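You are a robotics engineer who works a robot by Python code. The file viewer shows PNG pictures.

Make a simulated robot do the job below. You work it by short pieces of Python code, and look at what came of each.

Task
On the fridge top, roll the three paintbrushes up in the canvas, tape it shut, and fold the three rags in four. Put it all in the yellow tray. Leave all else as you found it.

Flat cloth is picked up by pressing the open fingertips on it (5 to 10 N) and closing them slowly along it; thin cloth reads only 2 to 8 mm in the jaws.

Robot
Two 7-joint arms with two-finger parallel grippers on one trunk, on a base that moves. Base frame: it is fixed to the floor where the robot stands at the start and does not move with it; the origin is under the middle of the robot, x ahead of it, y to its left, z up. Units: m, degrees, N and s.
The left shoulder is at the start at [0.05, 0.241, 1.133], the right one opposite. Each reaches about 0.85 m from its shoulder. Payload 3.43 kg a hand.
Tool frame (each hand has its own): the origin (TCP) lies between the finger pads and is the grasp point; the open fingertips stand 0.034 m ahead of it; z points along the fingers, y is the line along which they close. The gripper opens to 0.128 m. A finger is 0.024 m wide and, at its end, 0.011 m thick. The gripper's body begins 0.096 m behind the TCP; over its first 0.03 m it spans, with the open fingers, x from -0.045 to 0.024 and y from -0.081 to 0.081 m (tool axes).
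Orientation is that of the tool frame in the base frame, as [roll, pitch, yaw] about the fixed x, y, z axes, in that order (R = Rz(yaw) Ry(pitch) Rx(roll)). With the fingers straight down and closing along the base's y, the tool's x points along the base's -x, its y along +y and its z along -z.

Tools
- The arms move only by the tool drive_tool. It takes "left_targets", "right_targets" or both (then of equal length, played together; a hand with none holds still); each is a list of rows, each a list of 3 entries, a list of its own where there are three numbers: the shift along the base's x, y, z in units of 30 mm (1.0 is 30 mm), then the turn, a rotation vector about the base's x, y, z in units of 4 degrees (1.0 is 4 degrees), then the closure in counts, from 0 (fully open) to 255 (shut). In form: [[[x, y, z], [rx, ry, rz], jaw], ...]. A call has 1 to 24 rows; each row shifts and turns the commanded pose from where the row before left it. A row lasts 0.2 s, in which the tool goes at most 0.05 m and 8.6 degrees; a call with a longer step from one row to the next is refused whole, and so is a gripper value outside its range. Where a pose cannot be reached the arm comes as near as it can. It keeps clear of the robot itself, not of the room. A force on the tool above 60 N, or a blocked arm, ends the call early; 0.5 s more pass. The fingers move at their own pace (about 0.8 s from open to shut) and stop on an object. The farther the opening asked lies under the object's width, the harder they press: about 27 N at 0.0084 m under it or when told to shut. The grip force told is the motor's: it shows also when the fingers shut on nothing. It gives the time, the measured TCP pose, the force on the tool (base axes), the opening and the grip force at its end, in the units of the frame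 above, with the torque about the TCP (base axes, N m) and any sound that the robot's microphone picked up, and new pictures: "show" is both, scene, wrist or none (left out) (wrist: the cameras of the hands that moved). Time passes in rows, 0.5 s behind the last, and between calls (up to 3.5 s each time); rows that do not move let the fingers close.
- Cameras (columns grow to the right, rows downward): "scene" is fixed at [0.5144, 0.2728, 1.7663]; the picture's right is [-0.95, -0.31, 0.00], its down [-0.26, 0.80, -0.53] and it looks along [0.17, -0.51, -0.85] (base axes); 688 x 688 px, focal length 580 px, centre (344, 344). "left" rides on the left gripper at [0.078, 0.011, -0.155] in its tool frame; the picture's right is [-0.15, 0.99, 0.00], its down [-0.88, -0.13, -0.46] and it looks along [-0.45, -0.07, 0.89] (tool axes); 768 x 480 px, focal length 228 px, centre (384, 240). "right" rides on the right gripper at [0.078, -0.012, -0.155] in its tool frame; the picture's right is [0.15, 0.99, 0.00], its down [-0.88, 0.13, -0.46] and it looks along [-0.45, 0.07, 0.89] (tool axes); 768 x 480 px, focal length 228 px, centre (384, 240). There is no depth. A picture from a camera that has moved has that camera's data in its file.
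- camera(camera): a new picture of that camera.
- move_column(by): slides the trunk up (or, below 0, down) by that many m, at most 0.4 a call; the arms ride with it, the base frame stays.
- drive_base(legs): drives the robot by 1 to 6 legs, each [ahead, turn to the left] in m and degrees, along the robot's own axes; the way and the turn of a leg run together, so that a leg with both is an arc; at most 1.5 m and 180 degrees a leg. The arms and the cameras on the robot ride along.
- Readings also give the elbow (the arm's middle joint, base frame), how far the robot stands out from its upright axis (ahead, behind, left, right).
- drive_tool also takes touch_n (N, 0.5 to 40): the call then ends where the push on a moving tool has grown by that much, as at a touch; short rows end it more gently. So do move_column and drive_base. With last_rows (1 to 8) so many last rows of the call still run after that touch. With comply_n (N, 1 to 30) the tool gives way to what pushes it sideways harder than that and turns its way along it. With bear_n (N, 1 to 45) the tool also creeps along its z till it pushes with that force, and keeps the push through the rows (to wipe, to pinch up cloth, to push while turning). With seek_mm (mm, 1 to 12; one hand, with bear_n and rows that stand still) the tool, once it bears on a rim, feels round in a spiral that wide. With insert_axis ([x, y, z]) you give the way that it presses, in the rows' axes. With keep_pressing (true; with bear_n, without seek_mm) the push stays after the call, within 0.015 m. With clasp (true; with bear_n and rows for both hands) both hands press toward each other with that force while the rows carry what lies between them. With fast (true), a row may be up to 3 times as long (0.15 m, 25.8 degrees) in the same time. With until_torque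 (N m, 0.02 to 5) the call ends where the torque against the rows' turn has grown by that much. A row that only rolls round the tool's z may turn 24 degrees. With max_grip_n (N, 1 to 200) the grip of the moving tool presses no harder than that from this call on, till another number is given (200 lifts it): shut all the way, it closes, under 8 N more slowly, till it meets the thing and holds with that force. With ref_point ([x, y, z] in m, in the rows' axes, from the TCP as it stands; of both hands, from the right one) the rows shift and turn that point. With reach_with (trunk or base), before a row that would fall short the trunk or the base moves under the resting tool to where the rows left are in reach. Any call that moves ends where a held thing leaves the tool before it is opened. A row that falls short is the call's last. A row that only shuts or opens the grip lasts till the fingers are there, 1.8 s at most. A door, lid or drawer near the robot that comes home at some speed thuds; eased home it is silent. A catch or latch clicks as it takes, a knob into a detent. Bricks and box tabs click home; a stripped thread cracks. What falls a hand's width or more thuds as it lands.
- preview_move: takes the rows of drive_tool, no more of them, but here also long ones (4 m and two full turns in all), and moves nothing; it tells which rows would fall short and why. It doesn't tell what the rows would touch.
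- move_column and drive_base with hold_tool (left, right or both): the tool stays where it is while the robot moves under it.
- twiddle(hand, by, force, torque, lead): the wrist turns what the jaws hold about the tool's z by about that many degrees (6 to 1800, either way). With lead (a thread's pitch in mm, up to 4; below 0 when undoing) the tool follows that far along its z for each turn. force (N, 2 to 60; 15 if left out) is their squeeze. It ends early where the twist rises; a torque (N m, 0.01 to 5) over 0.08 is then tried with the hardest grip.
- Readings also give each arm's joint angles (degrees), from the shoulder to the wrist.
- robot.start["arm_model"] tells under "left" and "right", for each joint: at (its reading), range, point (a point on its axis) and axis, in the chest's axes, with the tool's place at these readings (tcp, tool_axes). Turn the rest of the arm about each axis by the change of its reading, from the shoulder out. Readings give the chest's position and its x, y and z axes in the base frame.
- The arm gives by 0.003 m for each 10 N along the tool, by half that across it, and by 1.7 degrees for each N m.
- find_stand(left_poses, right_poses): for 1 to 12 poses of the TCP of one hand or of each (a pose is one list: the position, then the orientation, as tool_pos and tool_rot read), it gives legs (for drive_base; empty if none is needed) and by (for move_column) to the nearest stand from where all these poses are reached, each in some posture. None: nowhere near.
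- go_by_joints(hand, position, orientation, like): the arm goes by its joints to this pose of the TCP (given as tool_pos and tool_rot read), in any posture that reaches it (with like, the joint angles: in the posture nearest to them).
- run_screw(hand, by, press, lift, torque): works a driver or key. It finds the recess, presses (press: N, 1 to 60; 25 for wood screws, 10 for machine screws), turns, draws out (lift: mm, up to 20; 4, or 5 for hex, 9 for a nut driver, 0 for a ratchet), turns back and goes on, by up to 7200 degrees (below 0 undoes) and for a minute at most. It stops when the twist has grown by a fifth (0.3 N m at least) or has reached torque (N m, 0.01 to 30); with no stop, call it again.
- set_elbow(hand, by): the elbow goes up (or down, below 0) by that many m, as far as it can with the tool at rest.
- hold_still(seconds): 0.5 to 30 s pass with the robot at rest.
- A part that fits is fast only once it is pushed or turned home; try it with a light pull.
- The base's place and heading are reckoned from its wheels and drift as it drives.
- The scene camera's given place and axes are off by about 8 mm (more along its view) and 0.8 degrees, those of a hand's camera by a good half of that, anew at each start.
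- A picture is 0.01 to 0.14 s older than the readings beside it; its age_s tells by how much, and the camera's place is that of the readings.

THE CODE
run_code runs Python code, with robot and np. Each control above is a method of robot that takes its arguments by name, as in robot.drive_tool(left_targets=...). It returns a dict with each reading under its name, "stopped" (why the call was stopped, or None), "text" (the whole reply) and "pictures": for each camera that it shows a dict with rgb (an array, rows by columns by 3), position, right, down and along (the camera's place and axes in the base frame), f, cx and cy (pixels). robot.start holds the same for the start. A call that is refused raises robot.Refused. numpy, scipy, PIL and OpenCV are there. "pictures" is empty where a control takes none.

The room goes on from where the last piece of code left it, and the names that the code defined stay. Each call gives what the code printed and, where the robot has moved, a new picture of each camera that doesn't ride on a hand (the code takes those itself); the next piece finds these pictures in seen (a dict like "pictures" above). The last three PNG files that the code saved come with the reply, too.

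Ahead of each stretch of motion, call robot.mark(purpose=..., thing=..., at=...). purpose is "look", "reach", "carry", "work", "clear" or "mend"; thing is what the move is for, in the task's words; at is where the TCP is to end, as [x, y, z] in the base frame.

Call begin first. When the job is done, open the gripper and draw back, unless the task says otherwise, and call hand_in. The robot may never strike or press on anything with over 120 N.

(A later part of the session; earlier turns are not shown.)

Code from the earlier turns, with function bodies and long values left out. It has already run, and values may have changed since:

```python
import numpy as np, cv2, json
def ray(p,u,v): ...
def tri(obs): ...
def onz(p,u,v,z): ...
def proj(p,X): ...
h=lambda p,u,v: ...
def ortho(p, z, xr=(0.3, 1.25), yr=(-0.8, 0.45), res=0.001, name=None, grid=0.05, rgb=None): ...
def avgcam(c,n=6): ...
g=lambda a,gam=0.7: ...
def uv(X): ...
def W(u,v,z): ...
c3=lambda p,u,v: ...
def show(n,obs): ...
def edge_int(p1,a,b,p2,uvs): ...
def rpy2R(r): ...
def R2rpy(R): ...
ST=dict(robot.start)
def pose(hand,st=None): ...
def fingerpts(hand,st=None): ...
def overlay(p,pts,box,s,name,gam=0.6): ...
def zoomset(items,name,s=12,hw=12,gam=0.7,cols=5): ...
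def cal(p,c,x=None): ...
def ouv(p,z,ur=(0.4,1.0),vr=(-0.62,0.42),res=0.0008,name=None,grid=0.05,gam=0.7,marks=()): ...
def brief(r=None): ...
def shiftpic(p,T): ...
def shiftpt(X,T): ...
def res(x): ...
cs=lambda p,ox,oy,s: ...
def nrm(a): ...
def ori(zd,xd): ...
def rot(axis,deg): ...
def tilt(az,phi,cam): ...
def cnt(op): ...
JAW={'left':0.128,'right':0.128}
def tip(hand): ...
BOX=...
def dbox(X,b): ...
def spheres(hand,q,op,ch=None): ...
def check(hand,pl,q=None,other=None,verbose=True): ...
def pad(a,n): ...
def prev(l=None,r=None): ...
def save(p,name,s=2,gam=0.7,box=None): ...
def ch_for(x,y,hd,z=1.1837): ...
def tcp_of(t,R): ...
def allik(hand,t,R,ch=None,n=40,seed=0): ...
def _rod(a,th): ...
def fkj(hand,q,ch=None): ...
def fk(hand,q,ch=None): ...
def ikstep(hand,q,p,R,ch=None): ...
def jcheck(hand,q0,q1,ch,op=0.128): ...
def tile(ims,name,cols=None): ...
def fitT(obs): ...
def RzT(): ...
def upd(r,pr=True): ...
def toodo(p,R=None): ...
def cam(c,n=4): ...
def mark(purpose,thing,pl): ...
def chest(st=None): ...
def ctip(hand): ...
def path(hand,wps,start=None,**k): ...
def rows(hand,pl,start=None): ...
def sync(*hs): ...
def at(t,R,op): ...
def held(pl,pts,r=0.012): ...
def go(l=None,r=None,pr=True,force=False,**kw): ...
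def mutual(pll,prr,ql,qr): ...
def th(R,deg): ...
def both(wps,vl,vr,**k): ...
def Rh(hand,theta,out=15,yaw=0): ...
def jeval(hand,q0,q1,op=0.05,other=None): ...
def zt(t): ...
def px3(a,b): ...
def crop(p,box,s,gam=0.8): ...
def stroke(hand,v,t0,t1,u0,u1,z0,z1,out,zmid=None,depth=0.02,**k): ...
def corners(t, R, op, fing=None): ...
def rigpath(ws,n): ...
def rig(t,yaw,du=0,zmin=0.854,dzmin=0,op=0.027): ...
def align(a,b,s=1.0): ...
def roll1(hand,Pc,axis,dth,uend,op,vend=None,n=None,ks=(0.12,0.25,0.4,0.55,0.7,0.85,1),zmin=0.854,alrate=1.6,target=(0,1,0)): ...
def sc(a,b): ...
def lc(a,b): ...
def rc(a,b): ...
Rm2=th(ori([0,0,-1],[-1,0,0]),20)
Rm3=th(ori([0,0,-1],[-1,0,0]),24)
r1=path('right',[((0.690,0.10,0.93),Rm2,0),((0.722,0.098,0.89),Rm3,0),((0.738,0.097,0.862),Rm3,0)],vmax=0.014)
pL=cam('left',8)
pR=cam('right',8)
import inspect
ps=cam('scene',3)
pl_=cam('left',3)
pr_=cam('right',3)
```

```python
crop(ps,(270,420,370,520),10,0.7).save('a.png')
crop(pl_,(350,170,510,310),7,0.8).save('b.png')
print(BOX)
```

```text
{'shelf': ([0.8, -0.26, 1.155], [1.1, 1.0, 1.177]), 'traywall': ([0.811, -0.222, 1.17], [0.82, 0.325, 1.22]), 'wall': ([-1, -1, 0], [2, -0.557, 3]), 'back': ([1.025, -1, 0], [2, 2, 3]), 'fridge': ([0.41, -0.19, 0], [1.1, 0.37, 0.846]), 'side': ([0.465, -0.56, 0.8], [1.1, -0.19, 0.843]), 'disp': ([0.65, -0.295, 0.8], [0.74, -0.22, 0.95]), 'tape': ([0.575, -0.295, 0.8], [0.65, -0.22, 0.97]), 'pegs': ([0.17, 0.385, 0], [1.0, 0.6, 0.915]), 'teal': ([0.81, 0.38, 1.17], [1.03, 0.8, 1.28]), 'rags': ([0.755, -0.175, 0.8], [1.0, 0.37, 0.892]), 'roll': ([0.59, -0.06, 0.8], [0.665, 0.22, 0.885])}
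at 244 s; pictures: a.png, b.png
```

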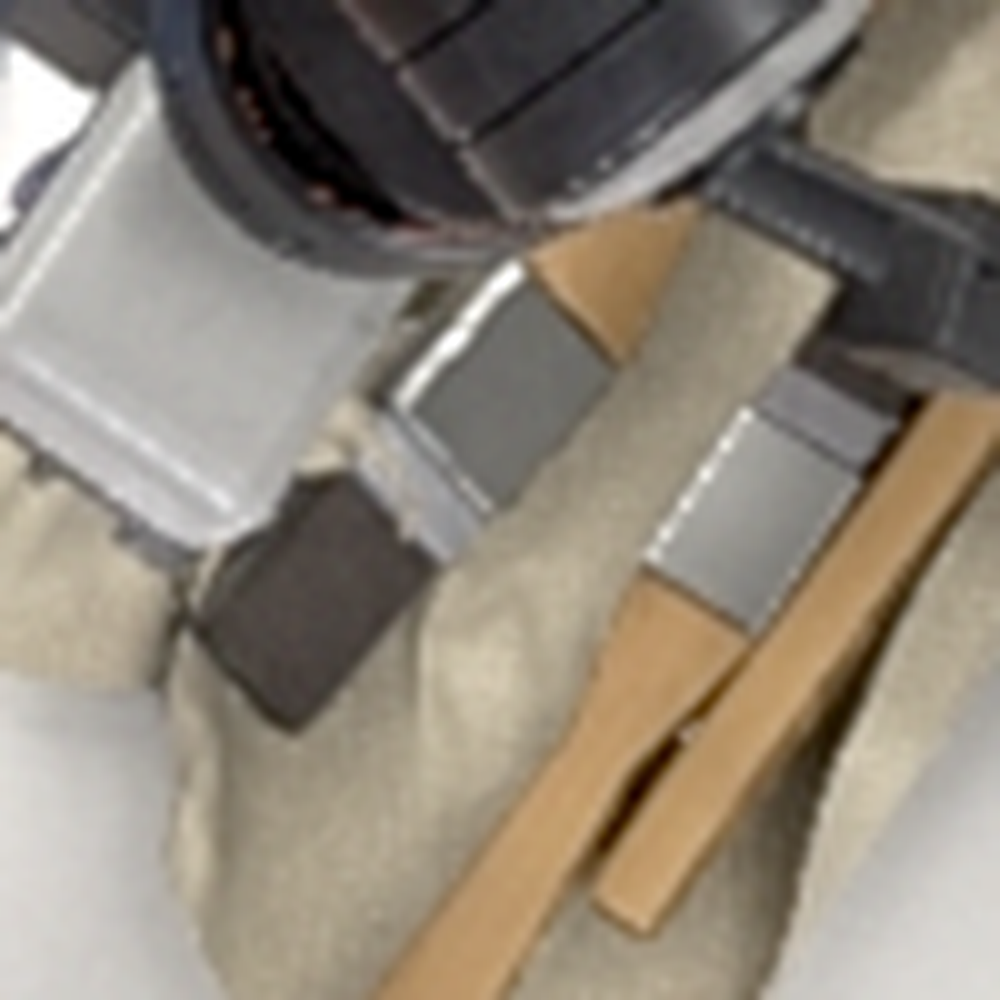

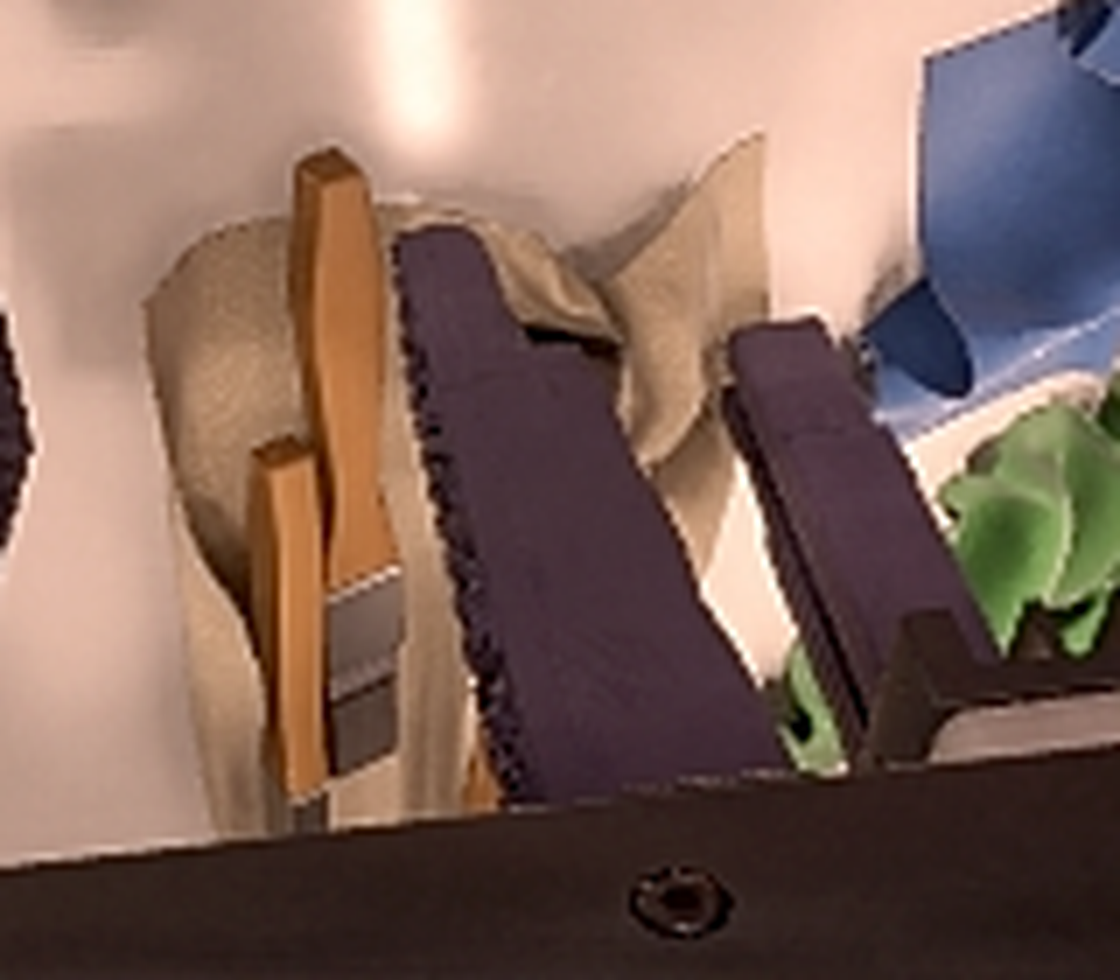

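```python
show('br near-left',[(ps,298.5,493),(pr_,462.4,142.4)])
show('br far-left',[(ps,289.3,481),(pr_,452.4,180.5)])
show('fer near-right',[(ps,331,456.5),(pr_,346.6,101.8)])
show('fer far-right',[(ps,321,445.5),(pr_,336.4,149.5)])
for z in (0.856,0.860,0.864):
    print(z,[np.round(uv(onz(pr_,a,b,z)),4) for a,b in [(462.4,142.4),(452.4,180.5),(346.6,101.8),(336.4,149.5),(400,144)]])
print(ST['left'].keys() if isinstance(ST.get('left'),dict) else ST.keys())
```

```text
br near-left [0.6794 0.0218 0.8502] uv [0.6641 0.1452 0.8502] [0.0004, 0.0004]
br far-left [0.6958 0.0147 0.8711] uv [0.6815 0.1413 0.8711] [0.0005, 0.0005]
fer near-right [ 0.6493 -0.0507  0.8579] uv [0.6477 0.0685 0.8579] [0.0006, 0.0006]
fer far-right [ 0.6682 -0.057   0.8765] uv [0.6674 0.0657 0.8765] [0.0008, 0.0008]
0.856 [array([0.6617, 0.1431, 0.856 ]), array([0.6912, 0.1474, 0.856 ]), array([0.6489, 0.0677, 0.856 ]), array([0.6802, 0.0608, 0.856 ]), array([0.6693, 0.1032, 0.856 ])]
0.86 [array([0.6598, 0.1416, 0.86  ]), array([0.6885, 0.1458, 0.86  ]), array([0.6473, 0.0683, 0.86  ]), array([0.6777, 0.0616, 0.86  ]), array([0.6672, 0.1029, 0.86  ])]
0.864 [array([0.6579, 0.1402, 0.864 ]), array([0.6858, 0.1442, 0.864 ]), array([0.6458, 0.069 , 0.864 ]), array([0.6753, 0.0624, 0.864 ]), array([0.6651, 0.1025, 0.864 ])]
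dict_keys(['stopped', 'text', 'clock', 'left_tool_pos', 'left_tool_rot', 'left_force', 'left_moment', 'left_opening', 'left_grasp_force', 'left_joint angles', 'left_elbow', 'right_tool_pos', 'right_tool_rot', 'right_force', 'right_moment', 'right_opening', 'right_grasp_force', 'right_joint angles', 'right_elbow', 'trunk travel left (down, up)', 'robot x, y, heading', 'stands out', 'chest position', 'chest axes', 'pictures', 'arm_model', 'stops so far', 'stopped in leg 1', "right joints allow a turn about the tool's z of", "left joints allow a turn about the tool's z of", 'stopped in row 5 (right hand)', 'left_mean force', 'right_mean force', 'right hand out of reach, approached as far as the arm can', 'stopped in row 7 (right hand)'])
at 244 s; pictures: none, as the robot has not moved
```

```python
print(Rh('left',30,45).round(3))
tr,Rr=ctip('right'); print(tr,JAW)
for out,thl,rt in [(45,30,0),(55,30,0),(45,30,25),(35,30,30),(50,35,20)]:
    Rg=Rh('left',thl,out,0)
    Rr2=rot([1,0,0],rt)@Rr
    tg=np.array([0.676,0.128,0.860])
    pre=tg-Rg[:,2]*0.04
    pll=path('left',[(pre,Rg,0.05),(tg,Rg,0.05)],n=10)
    prr=path('right',[(tr,Rr2,0.0)],n=10)
    print('---',out,thl,rt,'right z',Rr2[:,2].round(2))
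    ql=check('left',pll); qr=check('right',prr)
    print(mutual(pll,prr,ql,qr))
    print(np.round(corners(tg,Rg,0.04),3).tolist())
```

```text
[[ 0.476  0.852  0.219]
 [ 0.631 -0.158 -0.76 ]
 [-0.612  0.5   -0.612]]
[0.738 0.097 0.862] {'left': 0.05, 'right': 0.0}
--- 45 30 0 right z [ 0.4  -0.07 -0.91]
left 10 rows err 0.0001 q_end [81, 47, -106, 90, 129, -24, -95] elb [0.36 0.49 1.14] wrist [0.58 0.32 1.03]
   near: {'fridge': (0.023, 'fing', 9), 'pegs': (0.018, 'cam', 7), 'roll': (-0.016, 'fing', 9)}
right 10 rows err 0.0 q_end [94, -5, -113, 59, 82, -63, 73] elb [ 0.49 -0.15  1.2 ] wrist [0.63 0.1  1.11]
   near: {'rags': (0.038, 'fing', 9), 'roll': (0.045, 'fing', 9)}
   mutual (0.033, 'fing', 'body', 9)
None
[[0.654, 0.12, 0.857], [0.645, 0.12, 0.852], [0.631, 0.138, 0.865], [0.663, 0.136, 0.843], [0.653, 0.136, 0.837], [0.639, 0.155, 0.85], [0.689, 0.12, 0.877], [0.699, 0.12, 0.883], [0.695, 0.138, 0.902], [0.698, 0.136, 0.863], [0.707, 0.136, 0.868], [0.703, 0.155, 0.887]]
--- 55 30 0 right z [ 0.4  -0.07 -0.91]
left 10 rows err 0.0001 q_end [70, 46, -94, 81, 146, -35, -119] elb [0.35 0.49 1.1 ] wrist [0.6  0.35 0.99]
   near: {'fridge': (0.015, 'fing', 9), 'pegs': (-0.015, 'cam', 7), 'roll': (-0.024, 'fing', 9)}
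right 10 rows err 0.0 q_end [94, -5, -113, 59, 82, -63, 73] elb [ 0.49 -0.15  1.2 ] wrist [0.63 0.1  1.11]
   near: {'rags': (0.038, 'fing', 9), 'roll': (0.045, 'fing', 9)}
   mutual (0.051, 'fing', 'body', 7)
None
[[0.654, 0.121, 0.859], [0.644, 0.121, 0.853], [0.632, 0.142, 0.863], [0.664, 0.135, 0.841], [0.654, 0.135, 0.836], [0.641, 0.156, 0.846], [0.688, 0.121, 0.879], [0.698, 0.121, 0.884], [0.696, 0.142, 0.9], [0.698, 0.135, 0.861], [0.708, 0.135, 0.867], [0.706, 0.156, 0.883]]
--- 45 30 25 right z [ 0.47  0.31 -0.83]
left 10 rows err 0.0001 q_end [81, 47, -106, 90, 129, -24, -95] elb [0.36 0.49 1.14] wrist [0.58 0.32 1.03]
   near: {'fridge': (0.023, 'fing', 9), 'pegs': (0.018, 'cam', 7), 'roll': (-0.016, 'fing', 9)}
right 10 rows err 0.0002 q_end [91, 14, -110, 77, 77, -40, 81] elb [ 0.49 -0.26  1.18] wrist [ 0.63 -0.01  1.09]
   near: {'rags': (0.033, 'fing', 9), 'roll': (0.04, 'fing', 9)}
   mutual (0.07, 'fing', 'fing', 9)
None
[[0.654, 0.12, 0.857], [0.645, 0.12, 0.852], [0.631, 0.138, 0.865], [0.663, 0.136, 0.843], [0.653, 0.136, 0.837], [0.639, 0.155, 0.85], [0.689, 0.12, 0.877], [0.699, 0.12, 0.883], [0.695, 0.138, 0.902], [0.698, 0.136, 0.863], [0.707, 0.136, 0.868], [0.703, 0.155, 0.887]]
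--- 35 30 30 right z [ 0.48  0.38 -0.79]
left 10 rows err 0.0002 q_end [94, 43, -120, 97, 99, -18, -57] elb [0.38 0.48 1.19] wrist [0.57 0.28 1.05]
   near: {'fridge': (0.029, 'fing', 9), 'roll': (-0.01, 'fing', 9)}
right 10 rows err 0.0001 q_end [90, 17, -110, 79, 77, -35, 82] elb [ 0.49 -0.27  1.17] wrist [ 0.63 -0.03  1.08]
   near: {'fridge': (0.049, 'fing', 9), 'rags': (0.032, 'fing', 8), 'roll': (0.037, 'body', 9)}
   mutual (0.068, 'fing', 'body', 5)
None
[[0.655, 0.118, 0.856], [0.646, 0.118, 0.85], [0.63, 0.133, 0.866], [0.662, 0.138, 0.844], [0.653, 0.138, 0.839], [0.637, 0.153, 0.854], [0.69, 0.118, 0.876], [0.699, 0.118, 0.881], [0.694, 0.133, 0.903], [0.697, 0.138, 0.864], [0.706, 0.138, 0.87], [0.701, 0.153, 0.891]]
--- 50 35 20 right z [ 0.46  0.23 -0.86]
left 10 rows err 0.0001 q_end [73, 49, -98, 88, 138, -25, -113] elb [0.35 0.5  1.11] wrist [0.58 0.33 1.  ]
   near: {'fridge': (0.015, 'fing', 9), 'pegs': (-0.003, 'cam', 7), 'roll': (-0.024, 'fing', 9)}
right 10 rows err 0.0002 q_end [93, 11, -111, 74, 78, -45, 81] elb [ 0.49 -0.24  1.19] wrist [0.63 0.01 1.09]
   near: {'rags': (0.034, 'fing', 9), 'roll': (0.041, 'fing', 9)}
   mutual (0.07, 'fing', 'fing', 9)
None
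[[0.654, 0.12, 0.856], [0.645, 0.12, 0.85], [0.631, 0.14, 0.86], [0.665, 0.136, 0.841], [0.656, 0.136, 0.835], [0.641, 0.156, 0.845], [0.687, 0.12, 0.879], [0.696, 0.12, 0.885], [0.691, 0.14, 0.902], [0.698, 0.136, 0.864], [0.707, 0.136, 0.87], [0.702, 0.156, 0.887]]
at 244 s; pictures: none, as the robot has not moved
```

```python
for out,thl,rt in [(30,5,25),(30,5,32),(35,5,25),(25,8,32)]:
    Rg=Rh('left',thl,out,-6)
    Rr2=rot([1,0,0],rt)@Rr
    tg=np.array([0.677,0.127,0.862])
    pre=tg-Rg[:,2]*0.035
    pll=path('left',[(pre,Rg,0.046),(tg,Rg,0.046)],n=10)
    prr=path('right',[(tr,Rr2,0.0)],n=7); prr=prr+[prr[-1]]*3
    print('---',out,thl,rt,'right z',Rr2[:,2].round(2), 'left y',Rg[:,1].round(2))
    ql=check('left',pll); qr=check('right',prr)
    mutual(pll,prr,ql,qr)
    print(np.round(corners(tg,Rg,0.046),3).tolist())
print(np.round(corners(tr,rot([1,0,0],30)@Rr,0.006),3).tolist())
```

```text
--- 30 5 25 right z [ 0.47  0.31 -0.83] left y [ 0.96 -0.28  0.09]
left 10 rows err 0.0001 q_end [92, 29, -111, 69, 128, -56, -75] elb [0.43 0.41 1.19] wrist [0.67 0.26 1.1 ]
   near: {'rags': (0.042, 'fing', 9), 'roll': (0.016, 'fing', 9)}
right 10 rows err 0.0001 q_end [91, 14, -110, 77, 78, -40, 81] elb [ 0.49 -0.26  1.18] wrist [ 0.63 -0.01  1.09]
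   near: {'rags': (0.033, 'fing', 6), 'roll': (0.04, 'fing', 9)}
   mutual (0.049, 'fing', 'fing', 9)
[[0.653, 0.119, 0.866], [0.642, 0.12, 0.865], [0.635, 0.134, 0.887], [0.656, 0.14, 0.854], [0.645, 0.141, 0.853], [0.638, 0.155, 0.875], [0.698, 0.114, 0.87], [0.709, 0.113, 0.871], [0.714, 0.126, 0.894], [0.701, 0.135, 0.858], [0.712, 0.134, 0.859], [0.718, 0.146, 0.882]]
--- 30 5 32 right z [ 0.49  0.4  -0.77] left y [ 0.96 -0.28  0.09]
left 10 rows err 0.0001 q_end [92, 29, -111, 69, 128, -56, -75] elb [0.43 0.41 1.19] wrist [0.67 0.26 1.1 ]
   near: {'rags': (0.042, 'fing', 9), 'roll': (0.016, 'fing', 9)}
right 10 rows err 0.0 q_end [89, 18, -109, 79, 77, -33, 82] elb [ 0.49 -0.28  1.17] wrist [ 0.63 -0.03  1.07]
   near: {'fridge': (0.047, 'fing', 6), 'rags': (0.032, 'fing', 9), 'roll': (0.033, 'body', 9)}
   mutual (0.056, 'fing', 'fing', 9)
[[0.653, 0.119, 0.866], [0.642, 0.12, 0.865], [0.635, 0.134, 0.887], [0.656, 0.14, 0.854], [0.645, 0.141, 0.853], [0.638, 0.155, 0.875], [0.698, 0.114, 0.87], [0.709, 0.113, 0.871], [0.714, 0.126, 0.894], [0.701, 0.135, 0.858], [0.712, 0.134, 0.859], [0.718, 0.146, 0.882]]
--- 35 5 25 right z [ 0.47  0.31 -0.83] left y [ 0.96 -0.28  0.09]
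left 10 rows err 0.0001 q_end [89, 30, -109, 67, 133, -56, -81] elb [0.42 0.42 1.17] wrist [0.67 0.28 1.08]
   near: {'rags': (0.04, 'fing', 9), 'roll': (0.013, 'fing', 9)}
right 10 rows err 0.0001 q_end [91, 14, -110, 77, 78, -40, 81] elb [ 0.49 -0.26  1.18] wrist [ 0.63 -0.01  1.09]
   near: {'rags': (0.033, 'fing', 6), 'roll': (0.04, 'fing', 9)}
   mutual (0.053, 'fing', 'fing', 9)
[[0.653, 0.12, 0.867], [0.642, 0.121, 0.866], [0.635, 0.136, 0.887], [0.656, 0.139, 0.853], [0.645, 0.14, 0.852], [0.639, 0.156, 0.873], [0.698, 0.115, 0.871], [0.709, 0.114, 0.872], [0.715, 0.128, 0.894], [0.701, 0.134, 0.857], [0.712, 0.133, 0.858], [0.718, 0.148, 0.88]]
--- 25 8 32 right z [ 0.49  0.4  -0.77] left y [ 0.95 -0.28  0.14]
left 10 rows err 0.0001 q_end [95, 29, -114, 75, 121, -52, -68] elb [0.43 0.41 1.2 ] wrist [0.66 0.24 1.1 ]
   near: {'rags': (0.048, 'fing', 9), 'roll': (0.016, 'fing', 9)}
right 10 rows err 0.0 q_end [89, 18, -109, 79, 77, -33, 82] elb [ 0.49 -0.28  1.17] wrist [ 0.63 -0.03  1.07]
   near: {'fridge': (0.047, 'fing', 6), 'rags': (0.032, 'fing', 9), 'roll': (0.033, 'body', 9)}
   mutual (0.052, 'fing', 'fing', 9)
[[0.653, 0.119, 0.864], [0.642, 0.12, 0.862], [0.634, 0.132, 0.885], [0.656, 0.14, 0.854], [0.645, 0.141, 0.852], [0.637, 0.153, 0.875], [0.698, 0.114, 0.87], [0.709, 0.113, 0.872], [0.712, 0.123, 0.896], [0.701, 0.135, 0.86], [0.712, 0.134, 0.862], [0.716, 0.145, 0.886]]
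[[0.749, 0.092, 0.865], [0.749, 0.082, 0.859], [0.738, 0.065, 0.877], [0.727, 0.097, 0.856], [0.727, 0.087, 0.851], [0.716, 0.07, 0.868], [0.749, 0.097, 0.868], [0.749, 0.107, 0.873], [0.738, 0.1, 0.897], [0.727, 0.102, 0.859], [0.727, 0.112, 0.865], [0.716, 0.105, 0.888]]
at 244 s; pictures: none, as the robot has not moved
```

```python
Rg=Rh('left',5,30,-10)
Rr2=rot([np.cos(np.radians(-10.5)),np.sin(np.radians(-10.5)),0],22)@Rr
tg=np.array([0.677,0.129,0.862])
pre=tg-uv(Rg[:,2])*0.035 if False else tg+np.array([-0.003,0.015,0.032])
pll=path('left',[(pre,Rg,0.046)],n=8)
prr=path('right',[(tr+[0,0,0.003],Rr2,0.0)],n=6); prr=prr+[prr[-1]]*2
ql=check('left',pll); qr=check('right',prr); mutual(pll,prr,ql,qr)
mark('mend','wide paintbrush caught in the canvas',pll)
go(l=pll,r=prr,max_grip_n=200)
ps=cam('scene',3); pl_=cam('left',3); pr_=cam('right',3)
crop(pl_,(280,150,520,330),5,0.8).save('a.png')
crop(pr_,(280,60,520,240),5,0.8).save('b.png')
```

```text
left 8 rows err 0.0001 q_end [95, 30, -111, 68, 131, -62, -80] elb [0.42 0.42 1.2 ] wrist [0.68 0.28 1.13]
   near: {'roll': (0.048, 'fing', 7)}
right 8 rows err 0.0 q_end [93, 12, -113, 79, 70, -42, 90] elb [ 0.49 -0.25  1.19] wrist [0.61 0.01 1.09]
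   near: {'rags': (0.038, 'fing', 7), 'roll': (0.038, 'fing', 5)}
   mutual (0.059, 'fing', 'body', 7)
left tip [0.6732 0.1446 0.8938] z [-0.01 -0.51 -0.86] x [ 0.19  0.84 -0.5 ] open 0.0474 g 0.0 F [-1.5  1.4  2.2] elb [0.42 0.42 1.2 ] q [94, 31, -109, 69, 129, -62, -79]
right tip [0.7375 0.0983 0.8628] z [ 0.46  0.33 -0.82] x [-0.89  0.17 -0.43] open 0.0063 g 16.4 F [-1.5 -0.9  1.5] elb [ 0.49 -0.24  1.19] q [93, 12, -113, 79, 70, -42, 90]
t 246.0 chest [ 0.1191 -0.0014  1.1819]
  > left joints allow a turn about the tool's z of: [100.0, -260.0]
  > right joints allow a turn about the tool's z of: [140.0, -270.0]
  > stops so far: 1
at 246 s; pictures: scene, a.png, b.png
```

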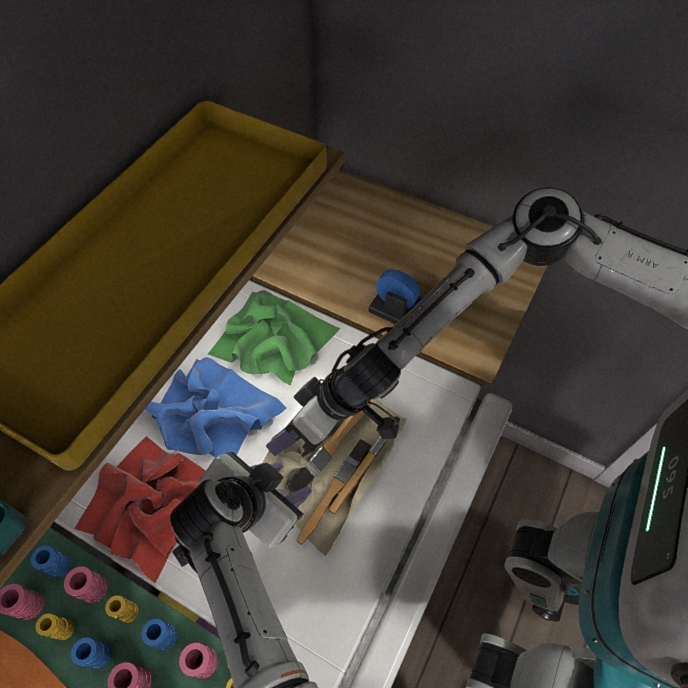

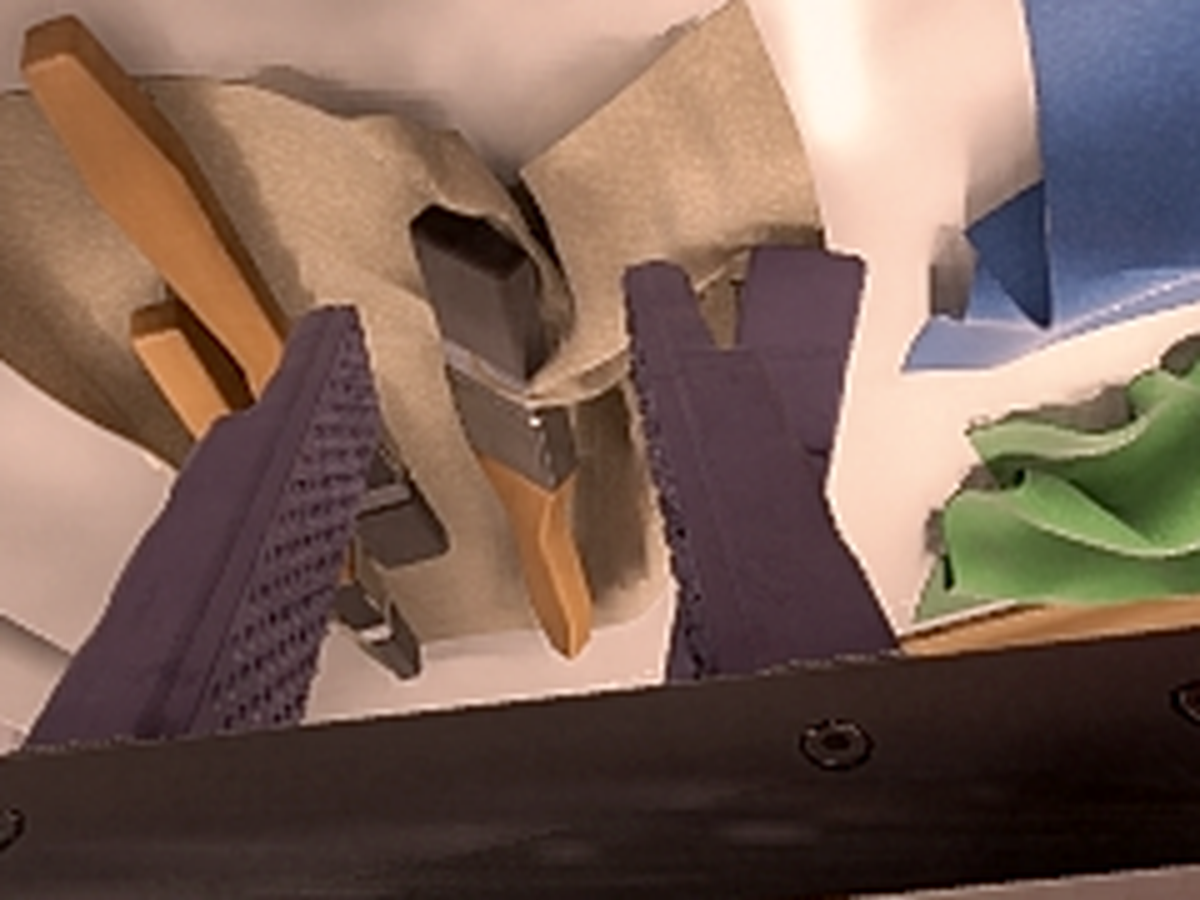

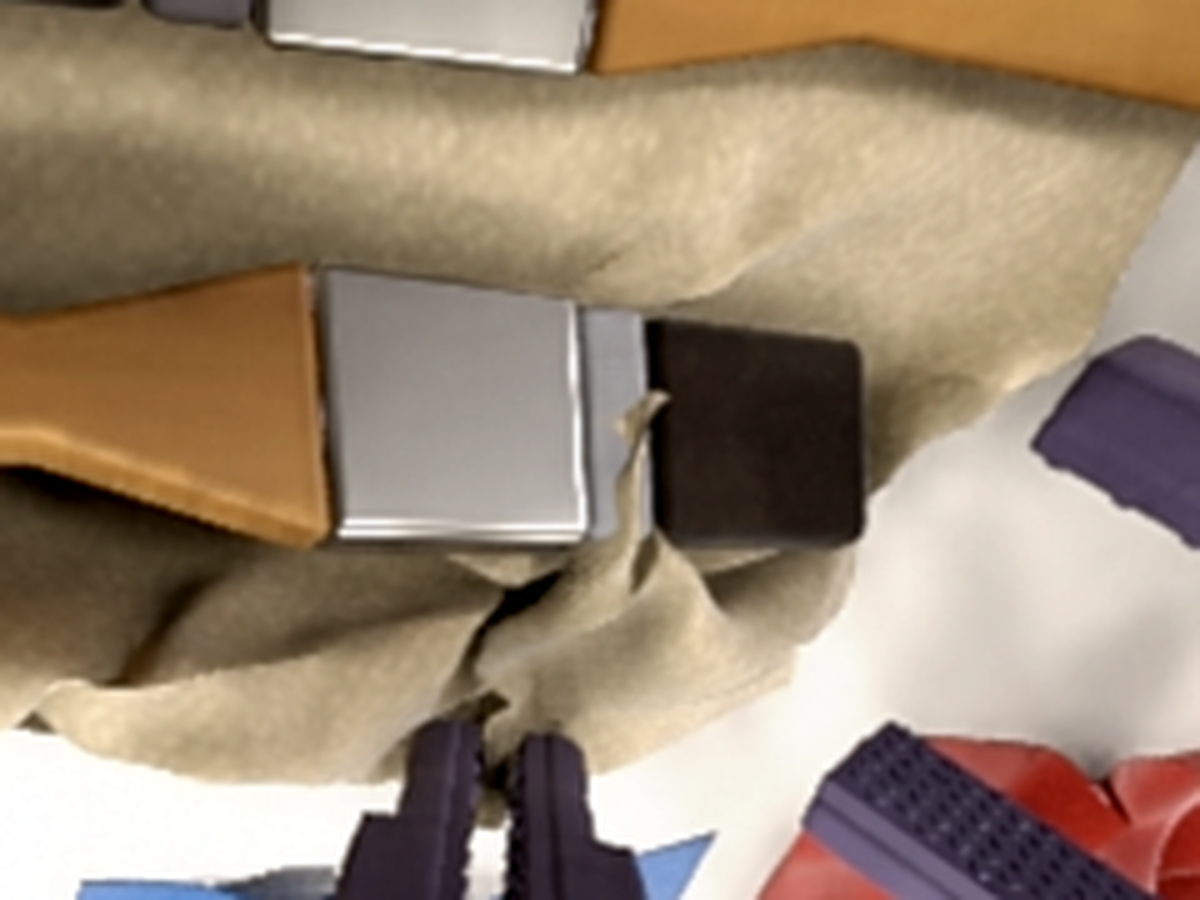

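```python
show('near-left-top',[(pl_,362,194),(pr_,452,128.5)])
show('far-left-top',[(pl_,381.2,206.6),(pr_,452.6,167.5)])
show('far seam top',[(pl_,385,227),(pr_,412,168)])
show('near seam top',[(pl_,368,217.5),(pr_,410,123.5)])
show('handle end',[(pl_,393.6,281),(ps,361,410)])
```

```text
near-left-top [0.6754 0.0209 0.8557] uv [0.6603 0.1436 0.8557] [0.0007, 0.0007]
far-left-top [0.6903 0.0142 0.8765] uv [0.6762 0.1398 0.8765] [0.0004, 0.0004]
far seam top [ 0.6792 -0.0165  0.878 ] uv [0.6708 0.1076 0.878 ] [0.0014, 0.0014]
near seam top [ 0.6627 -0.0116  0.8587] uv [0.6537 0.1094 0.8587] [0.0009, 0.0009]
handle end [ 0.6267 -0.1353  0.8849] uv [ 0.6409 -0.0188  0.8849] [0.0023, 0.0023]
at 246 s; pictures: none, as the robot has not moved
```

```python
tg=np.array([0.670,0.131,0.8625])
pll=path('left',[(tg,Rg,0.040)],n=5)
pll=pll+[at(tg,Rg,0.0)]
mark('mend','wide paintbrush caught in the canvas',pll)
go(l=pll,touch_n=10)
ps=cam('scene',3); pl_=cam('left',3); pr_=cam('right',3)
crop(pl_,(280,150,520,330),5,0.8).save('a.png')
crop(pr_,(280,60,520,240),5,0.8).save('b.png')
```

```text
left tip [0.6695 0.1311 0.8638] z [-0.01 -0.51 -0.86] x [ 0.2   0.84 -0.5 ] open 0.0102 g 26.8 F [0.8 0.1 3.6] elb [0.42 0.42 1.18] q [91, 30, -108, 69, 127, -59, -79]
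right tip [0.7372 0.0983 0.8628] z [ 0.46  0.33 -0.82] x [-0.89  0.16 -0.43] open 0.0063 g 16.7 F [-2.6 -1.5  2.3] elb [ 0.49 -0.24  1.19] q [93, 12, -113, 79, 70, -42, 90]
t 248.9 chest [ 0.1191 -0.0016  1.182 ]
  > left joints allow a turn about the tool's z of: [100.0, -270.0]
  > stops so far: 1
at 249 s; pictures: scene, a.png, b.png
```

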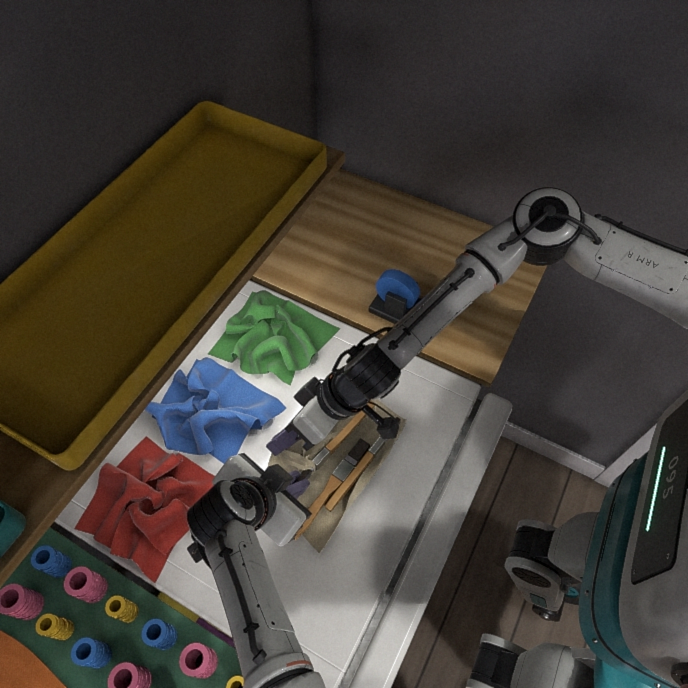

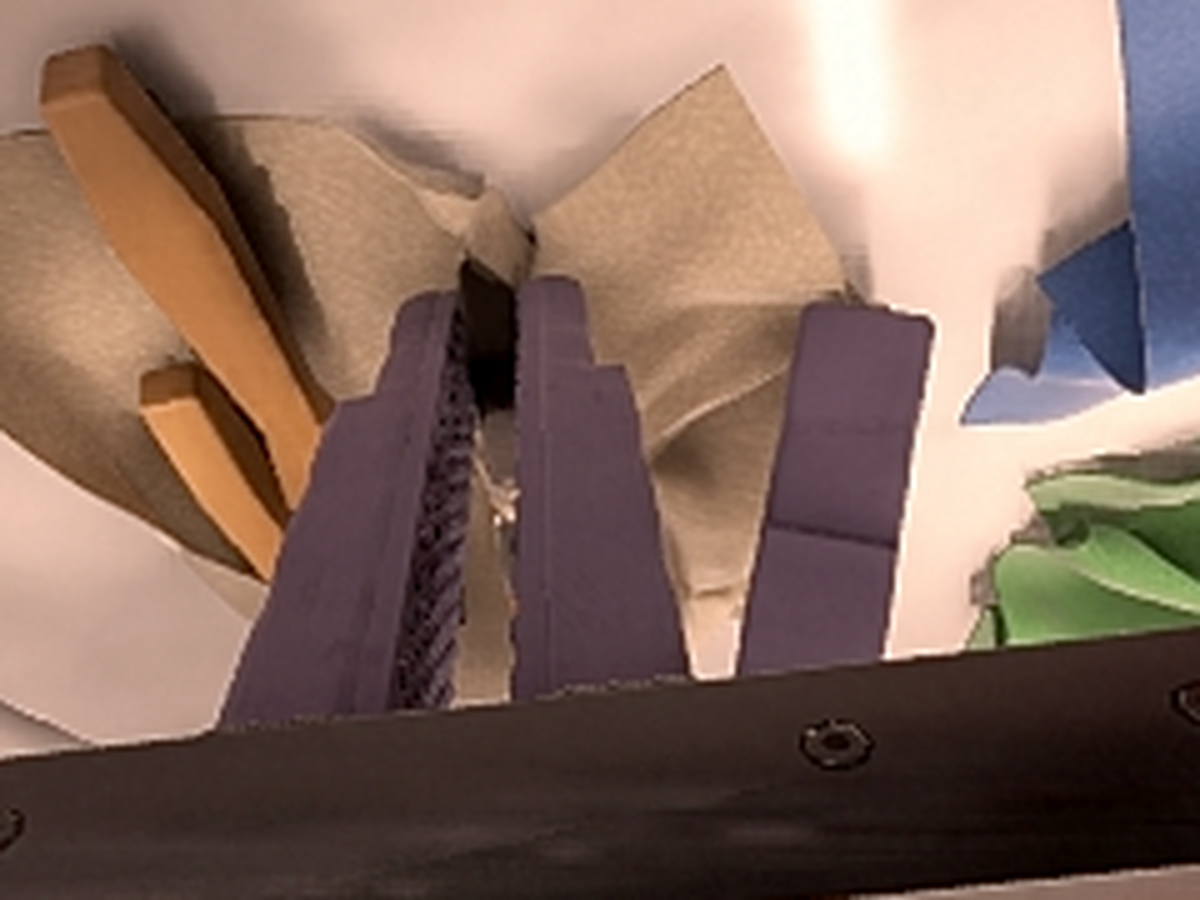

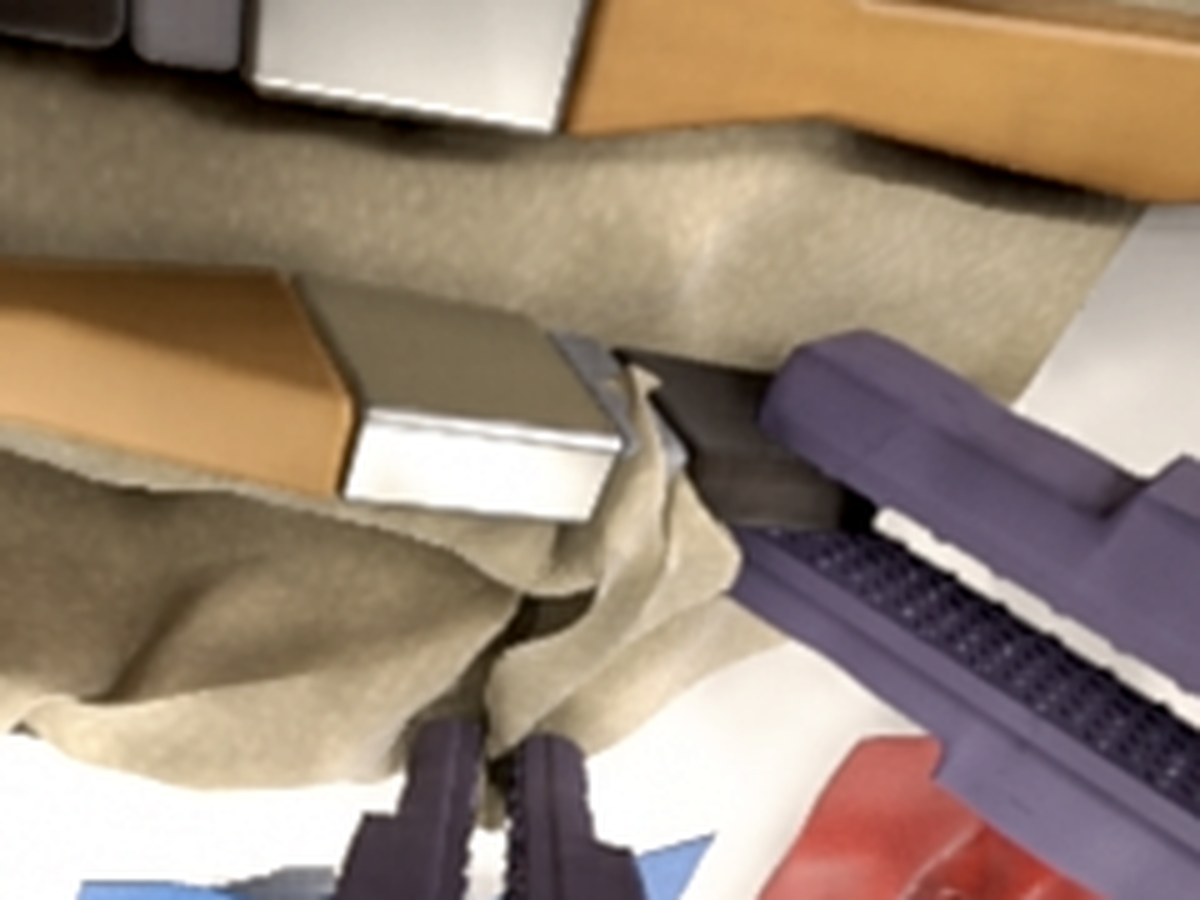

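```python
t1=tg+np.array([-0.035,0.005,0.014])
pll=path('left',[(tg+[-0.006,0.001,0.007],Rg,0.0),(t1,Rg,0.0)],n=10,ease=False)
mark('mend','wide paintbrush caught in the canvas',pll)
go(l=pll,touch_n=14)
ps=cam('scene',3); pl_=cam('left',3); pr_=cam('right',3)
crop(pl_,(280,150,520,330),5,0.8).save('a.png')
crop(pr_,(260,20,520,220),4.6,0.8).save('b.png')
```

```text
STOPPED stopped in row 9 (left hand): the force on the tool changed by as much as was asked; the commanded pose now lies on the row's line, as far along as the tool got
left tip [0.6552 0.1359 0.873 ] z [ 0.01 -0.5  -0.87] x [ 0.18  0.85 -0.49] open 0.0089 g 27.4 F [ 2.2 -0.2  0.1] elb [0.41 0.43 1.19] q [93, 33, -110, 76, 126, -56, -75]
right tip [0.7308 0.1008 0.8639] z [ 0.44  0.35 -0.83] x [-0.9   0.16 -0.41] open 0.0065 g 17.1 F [-3.7 -0.6  3.4] elb [ 0.49 -0.25  1.19] q [93, 12, -112, 80, 72, -42, 88]
t 251.3 chest [ 0.1192 -0.0013  1.1828]
  > left joints allow a turn about the tool's z of: [100.0, -260.0]
  > stops so far: 1
  > stopped in row 9 (left hand): the force on the tool changed by as much as was asked; the commanded pose now lies on the row's line, as far along as the tool got
at 252 s; pictures: scene, a.png, b.png
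```

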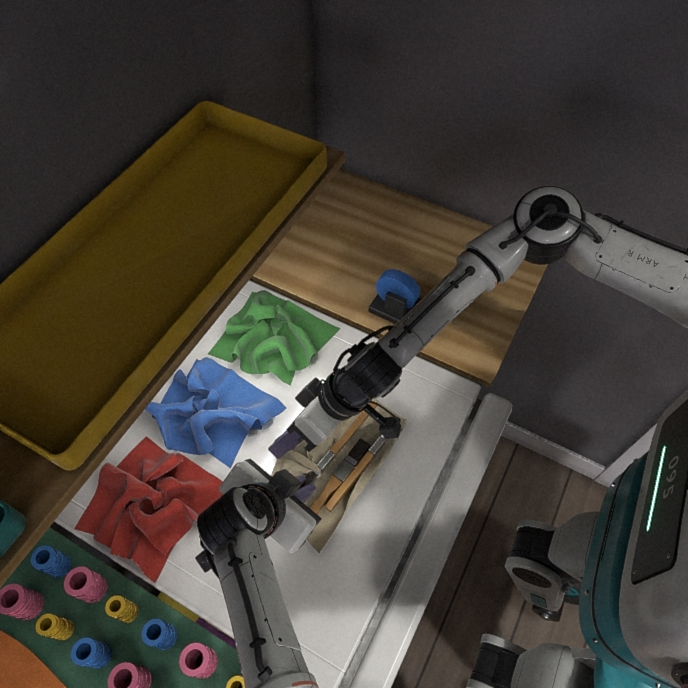

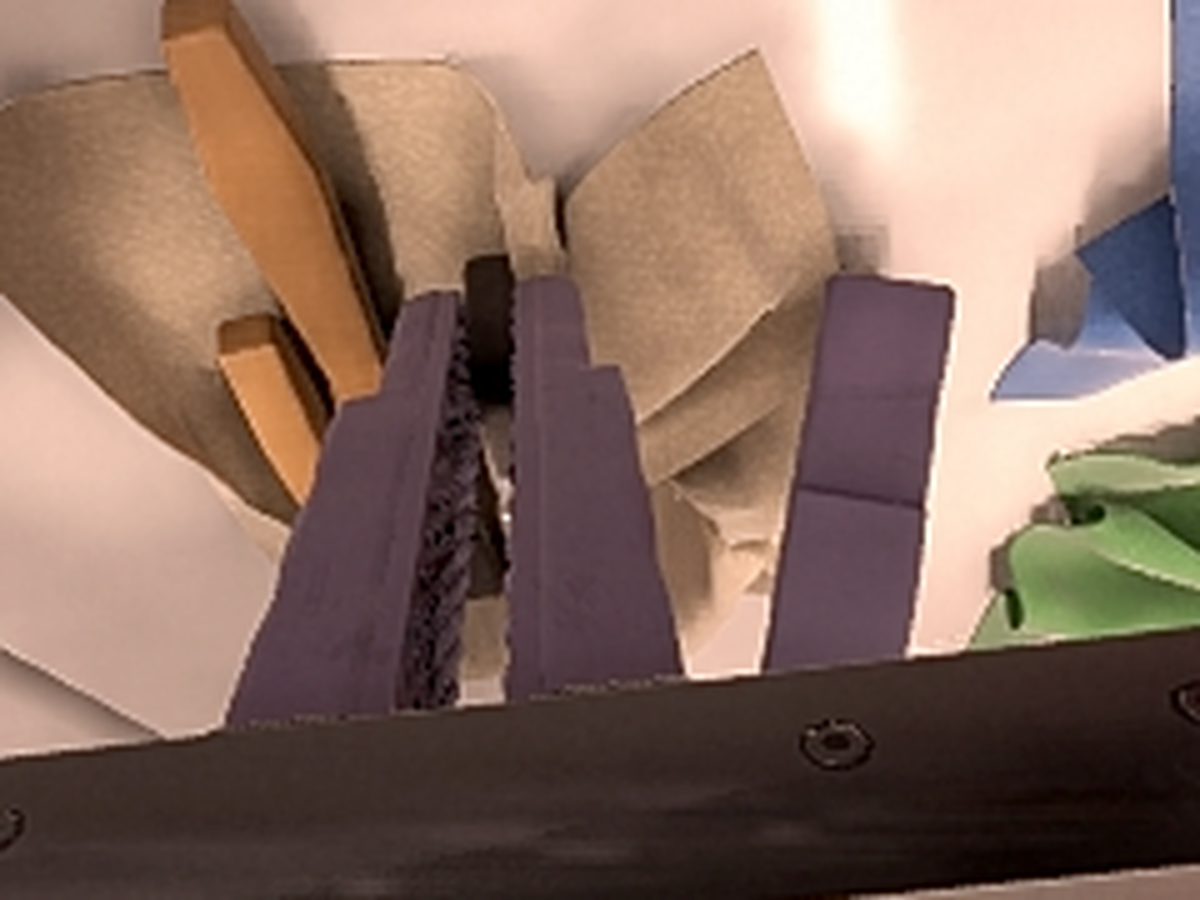

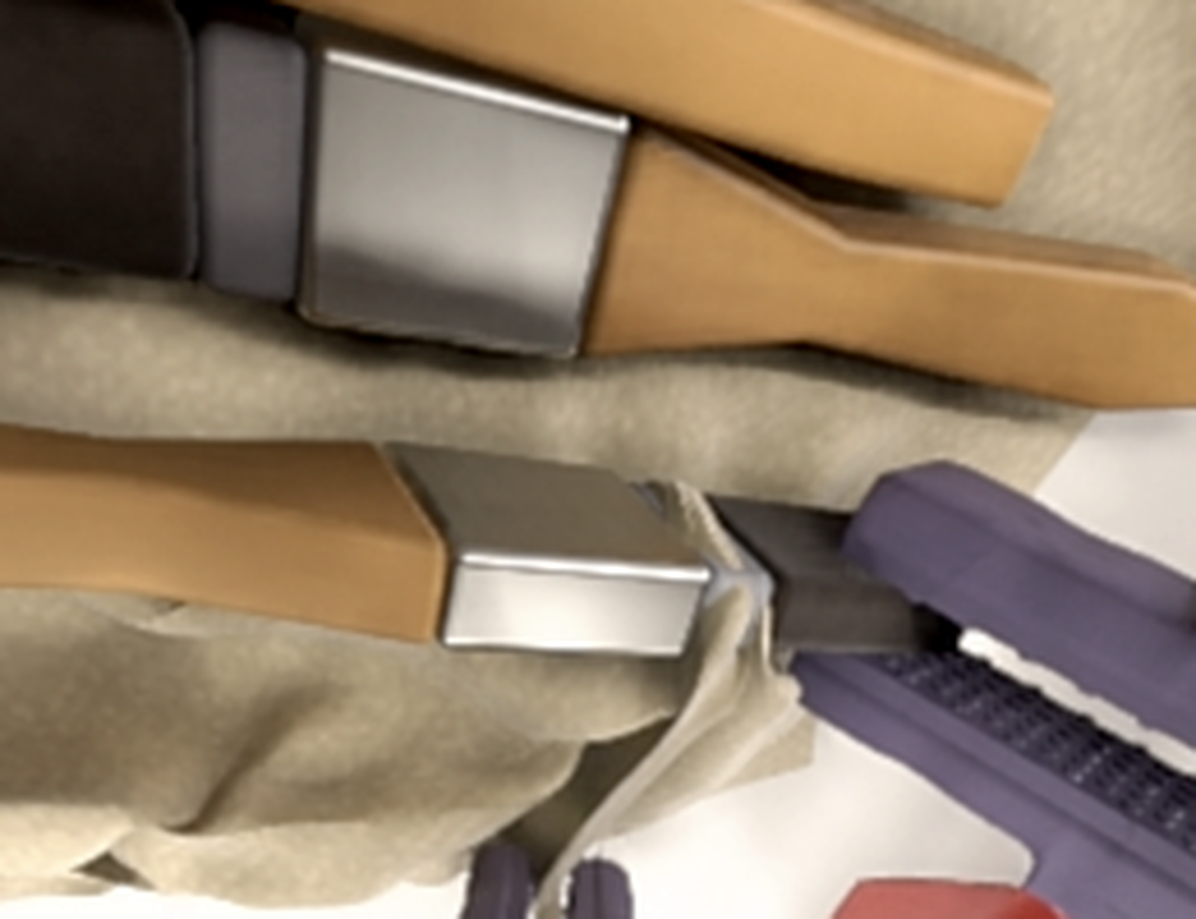

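```python
pr_=cam('right',10); ps=cam('scene',10)
crop(pr_,(375,105,465,215),10,0.8).save('a.png')
crop(ps,(270,430,350,510),12,0.7).save('b.png')
```

```text
at 255 s; pictures: a.png, b.png
```

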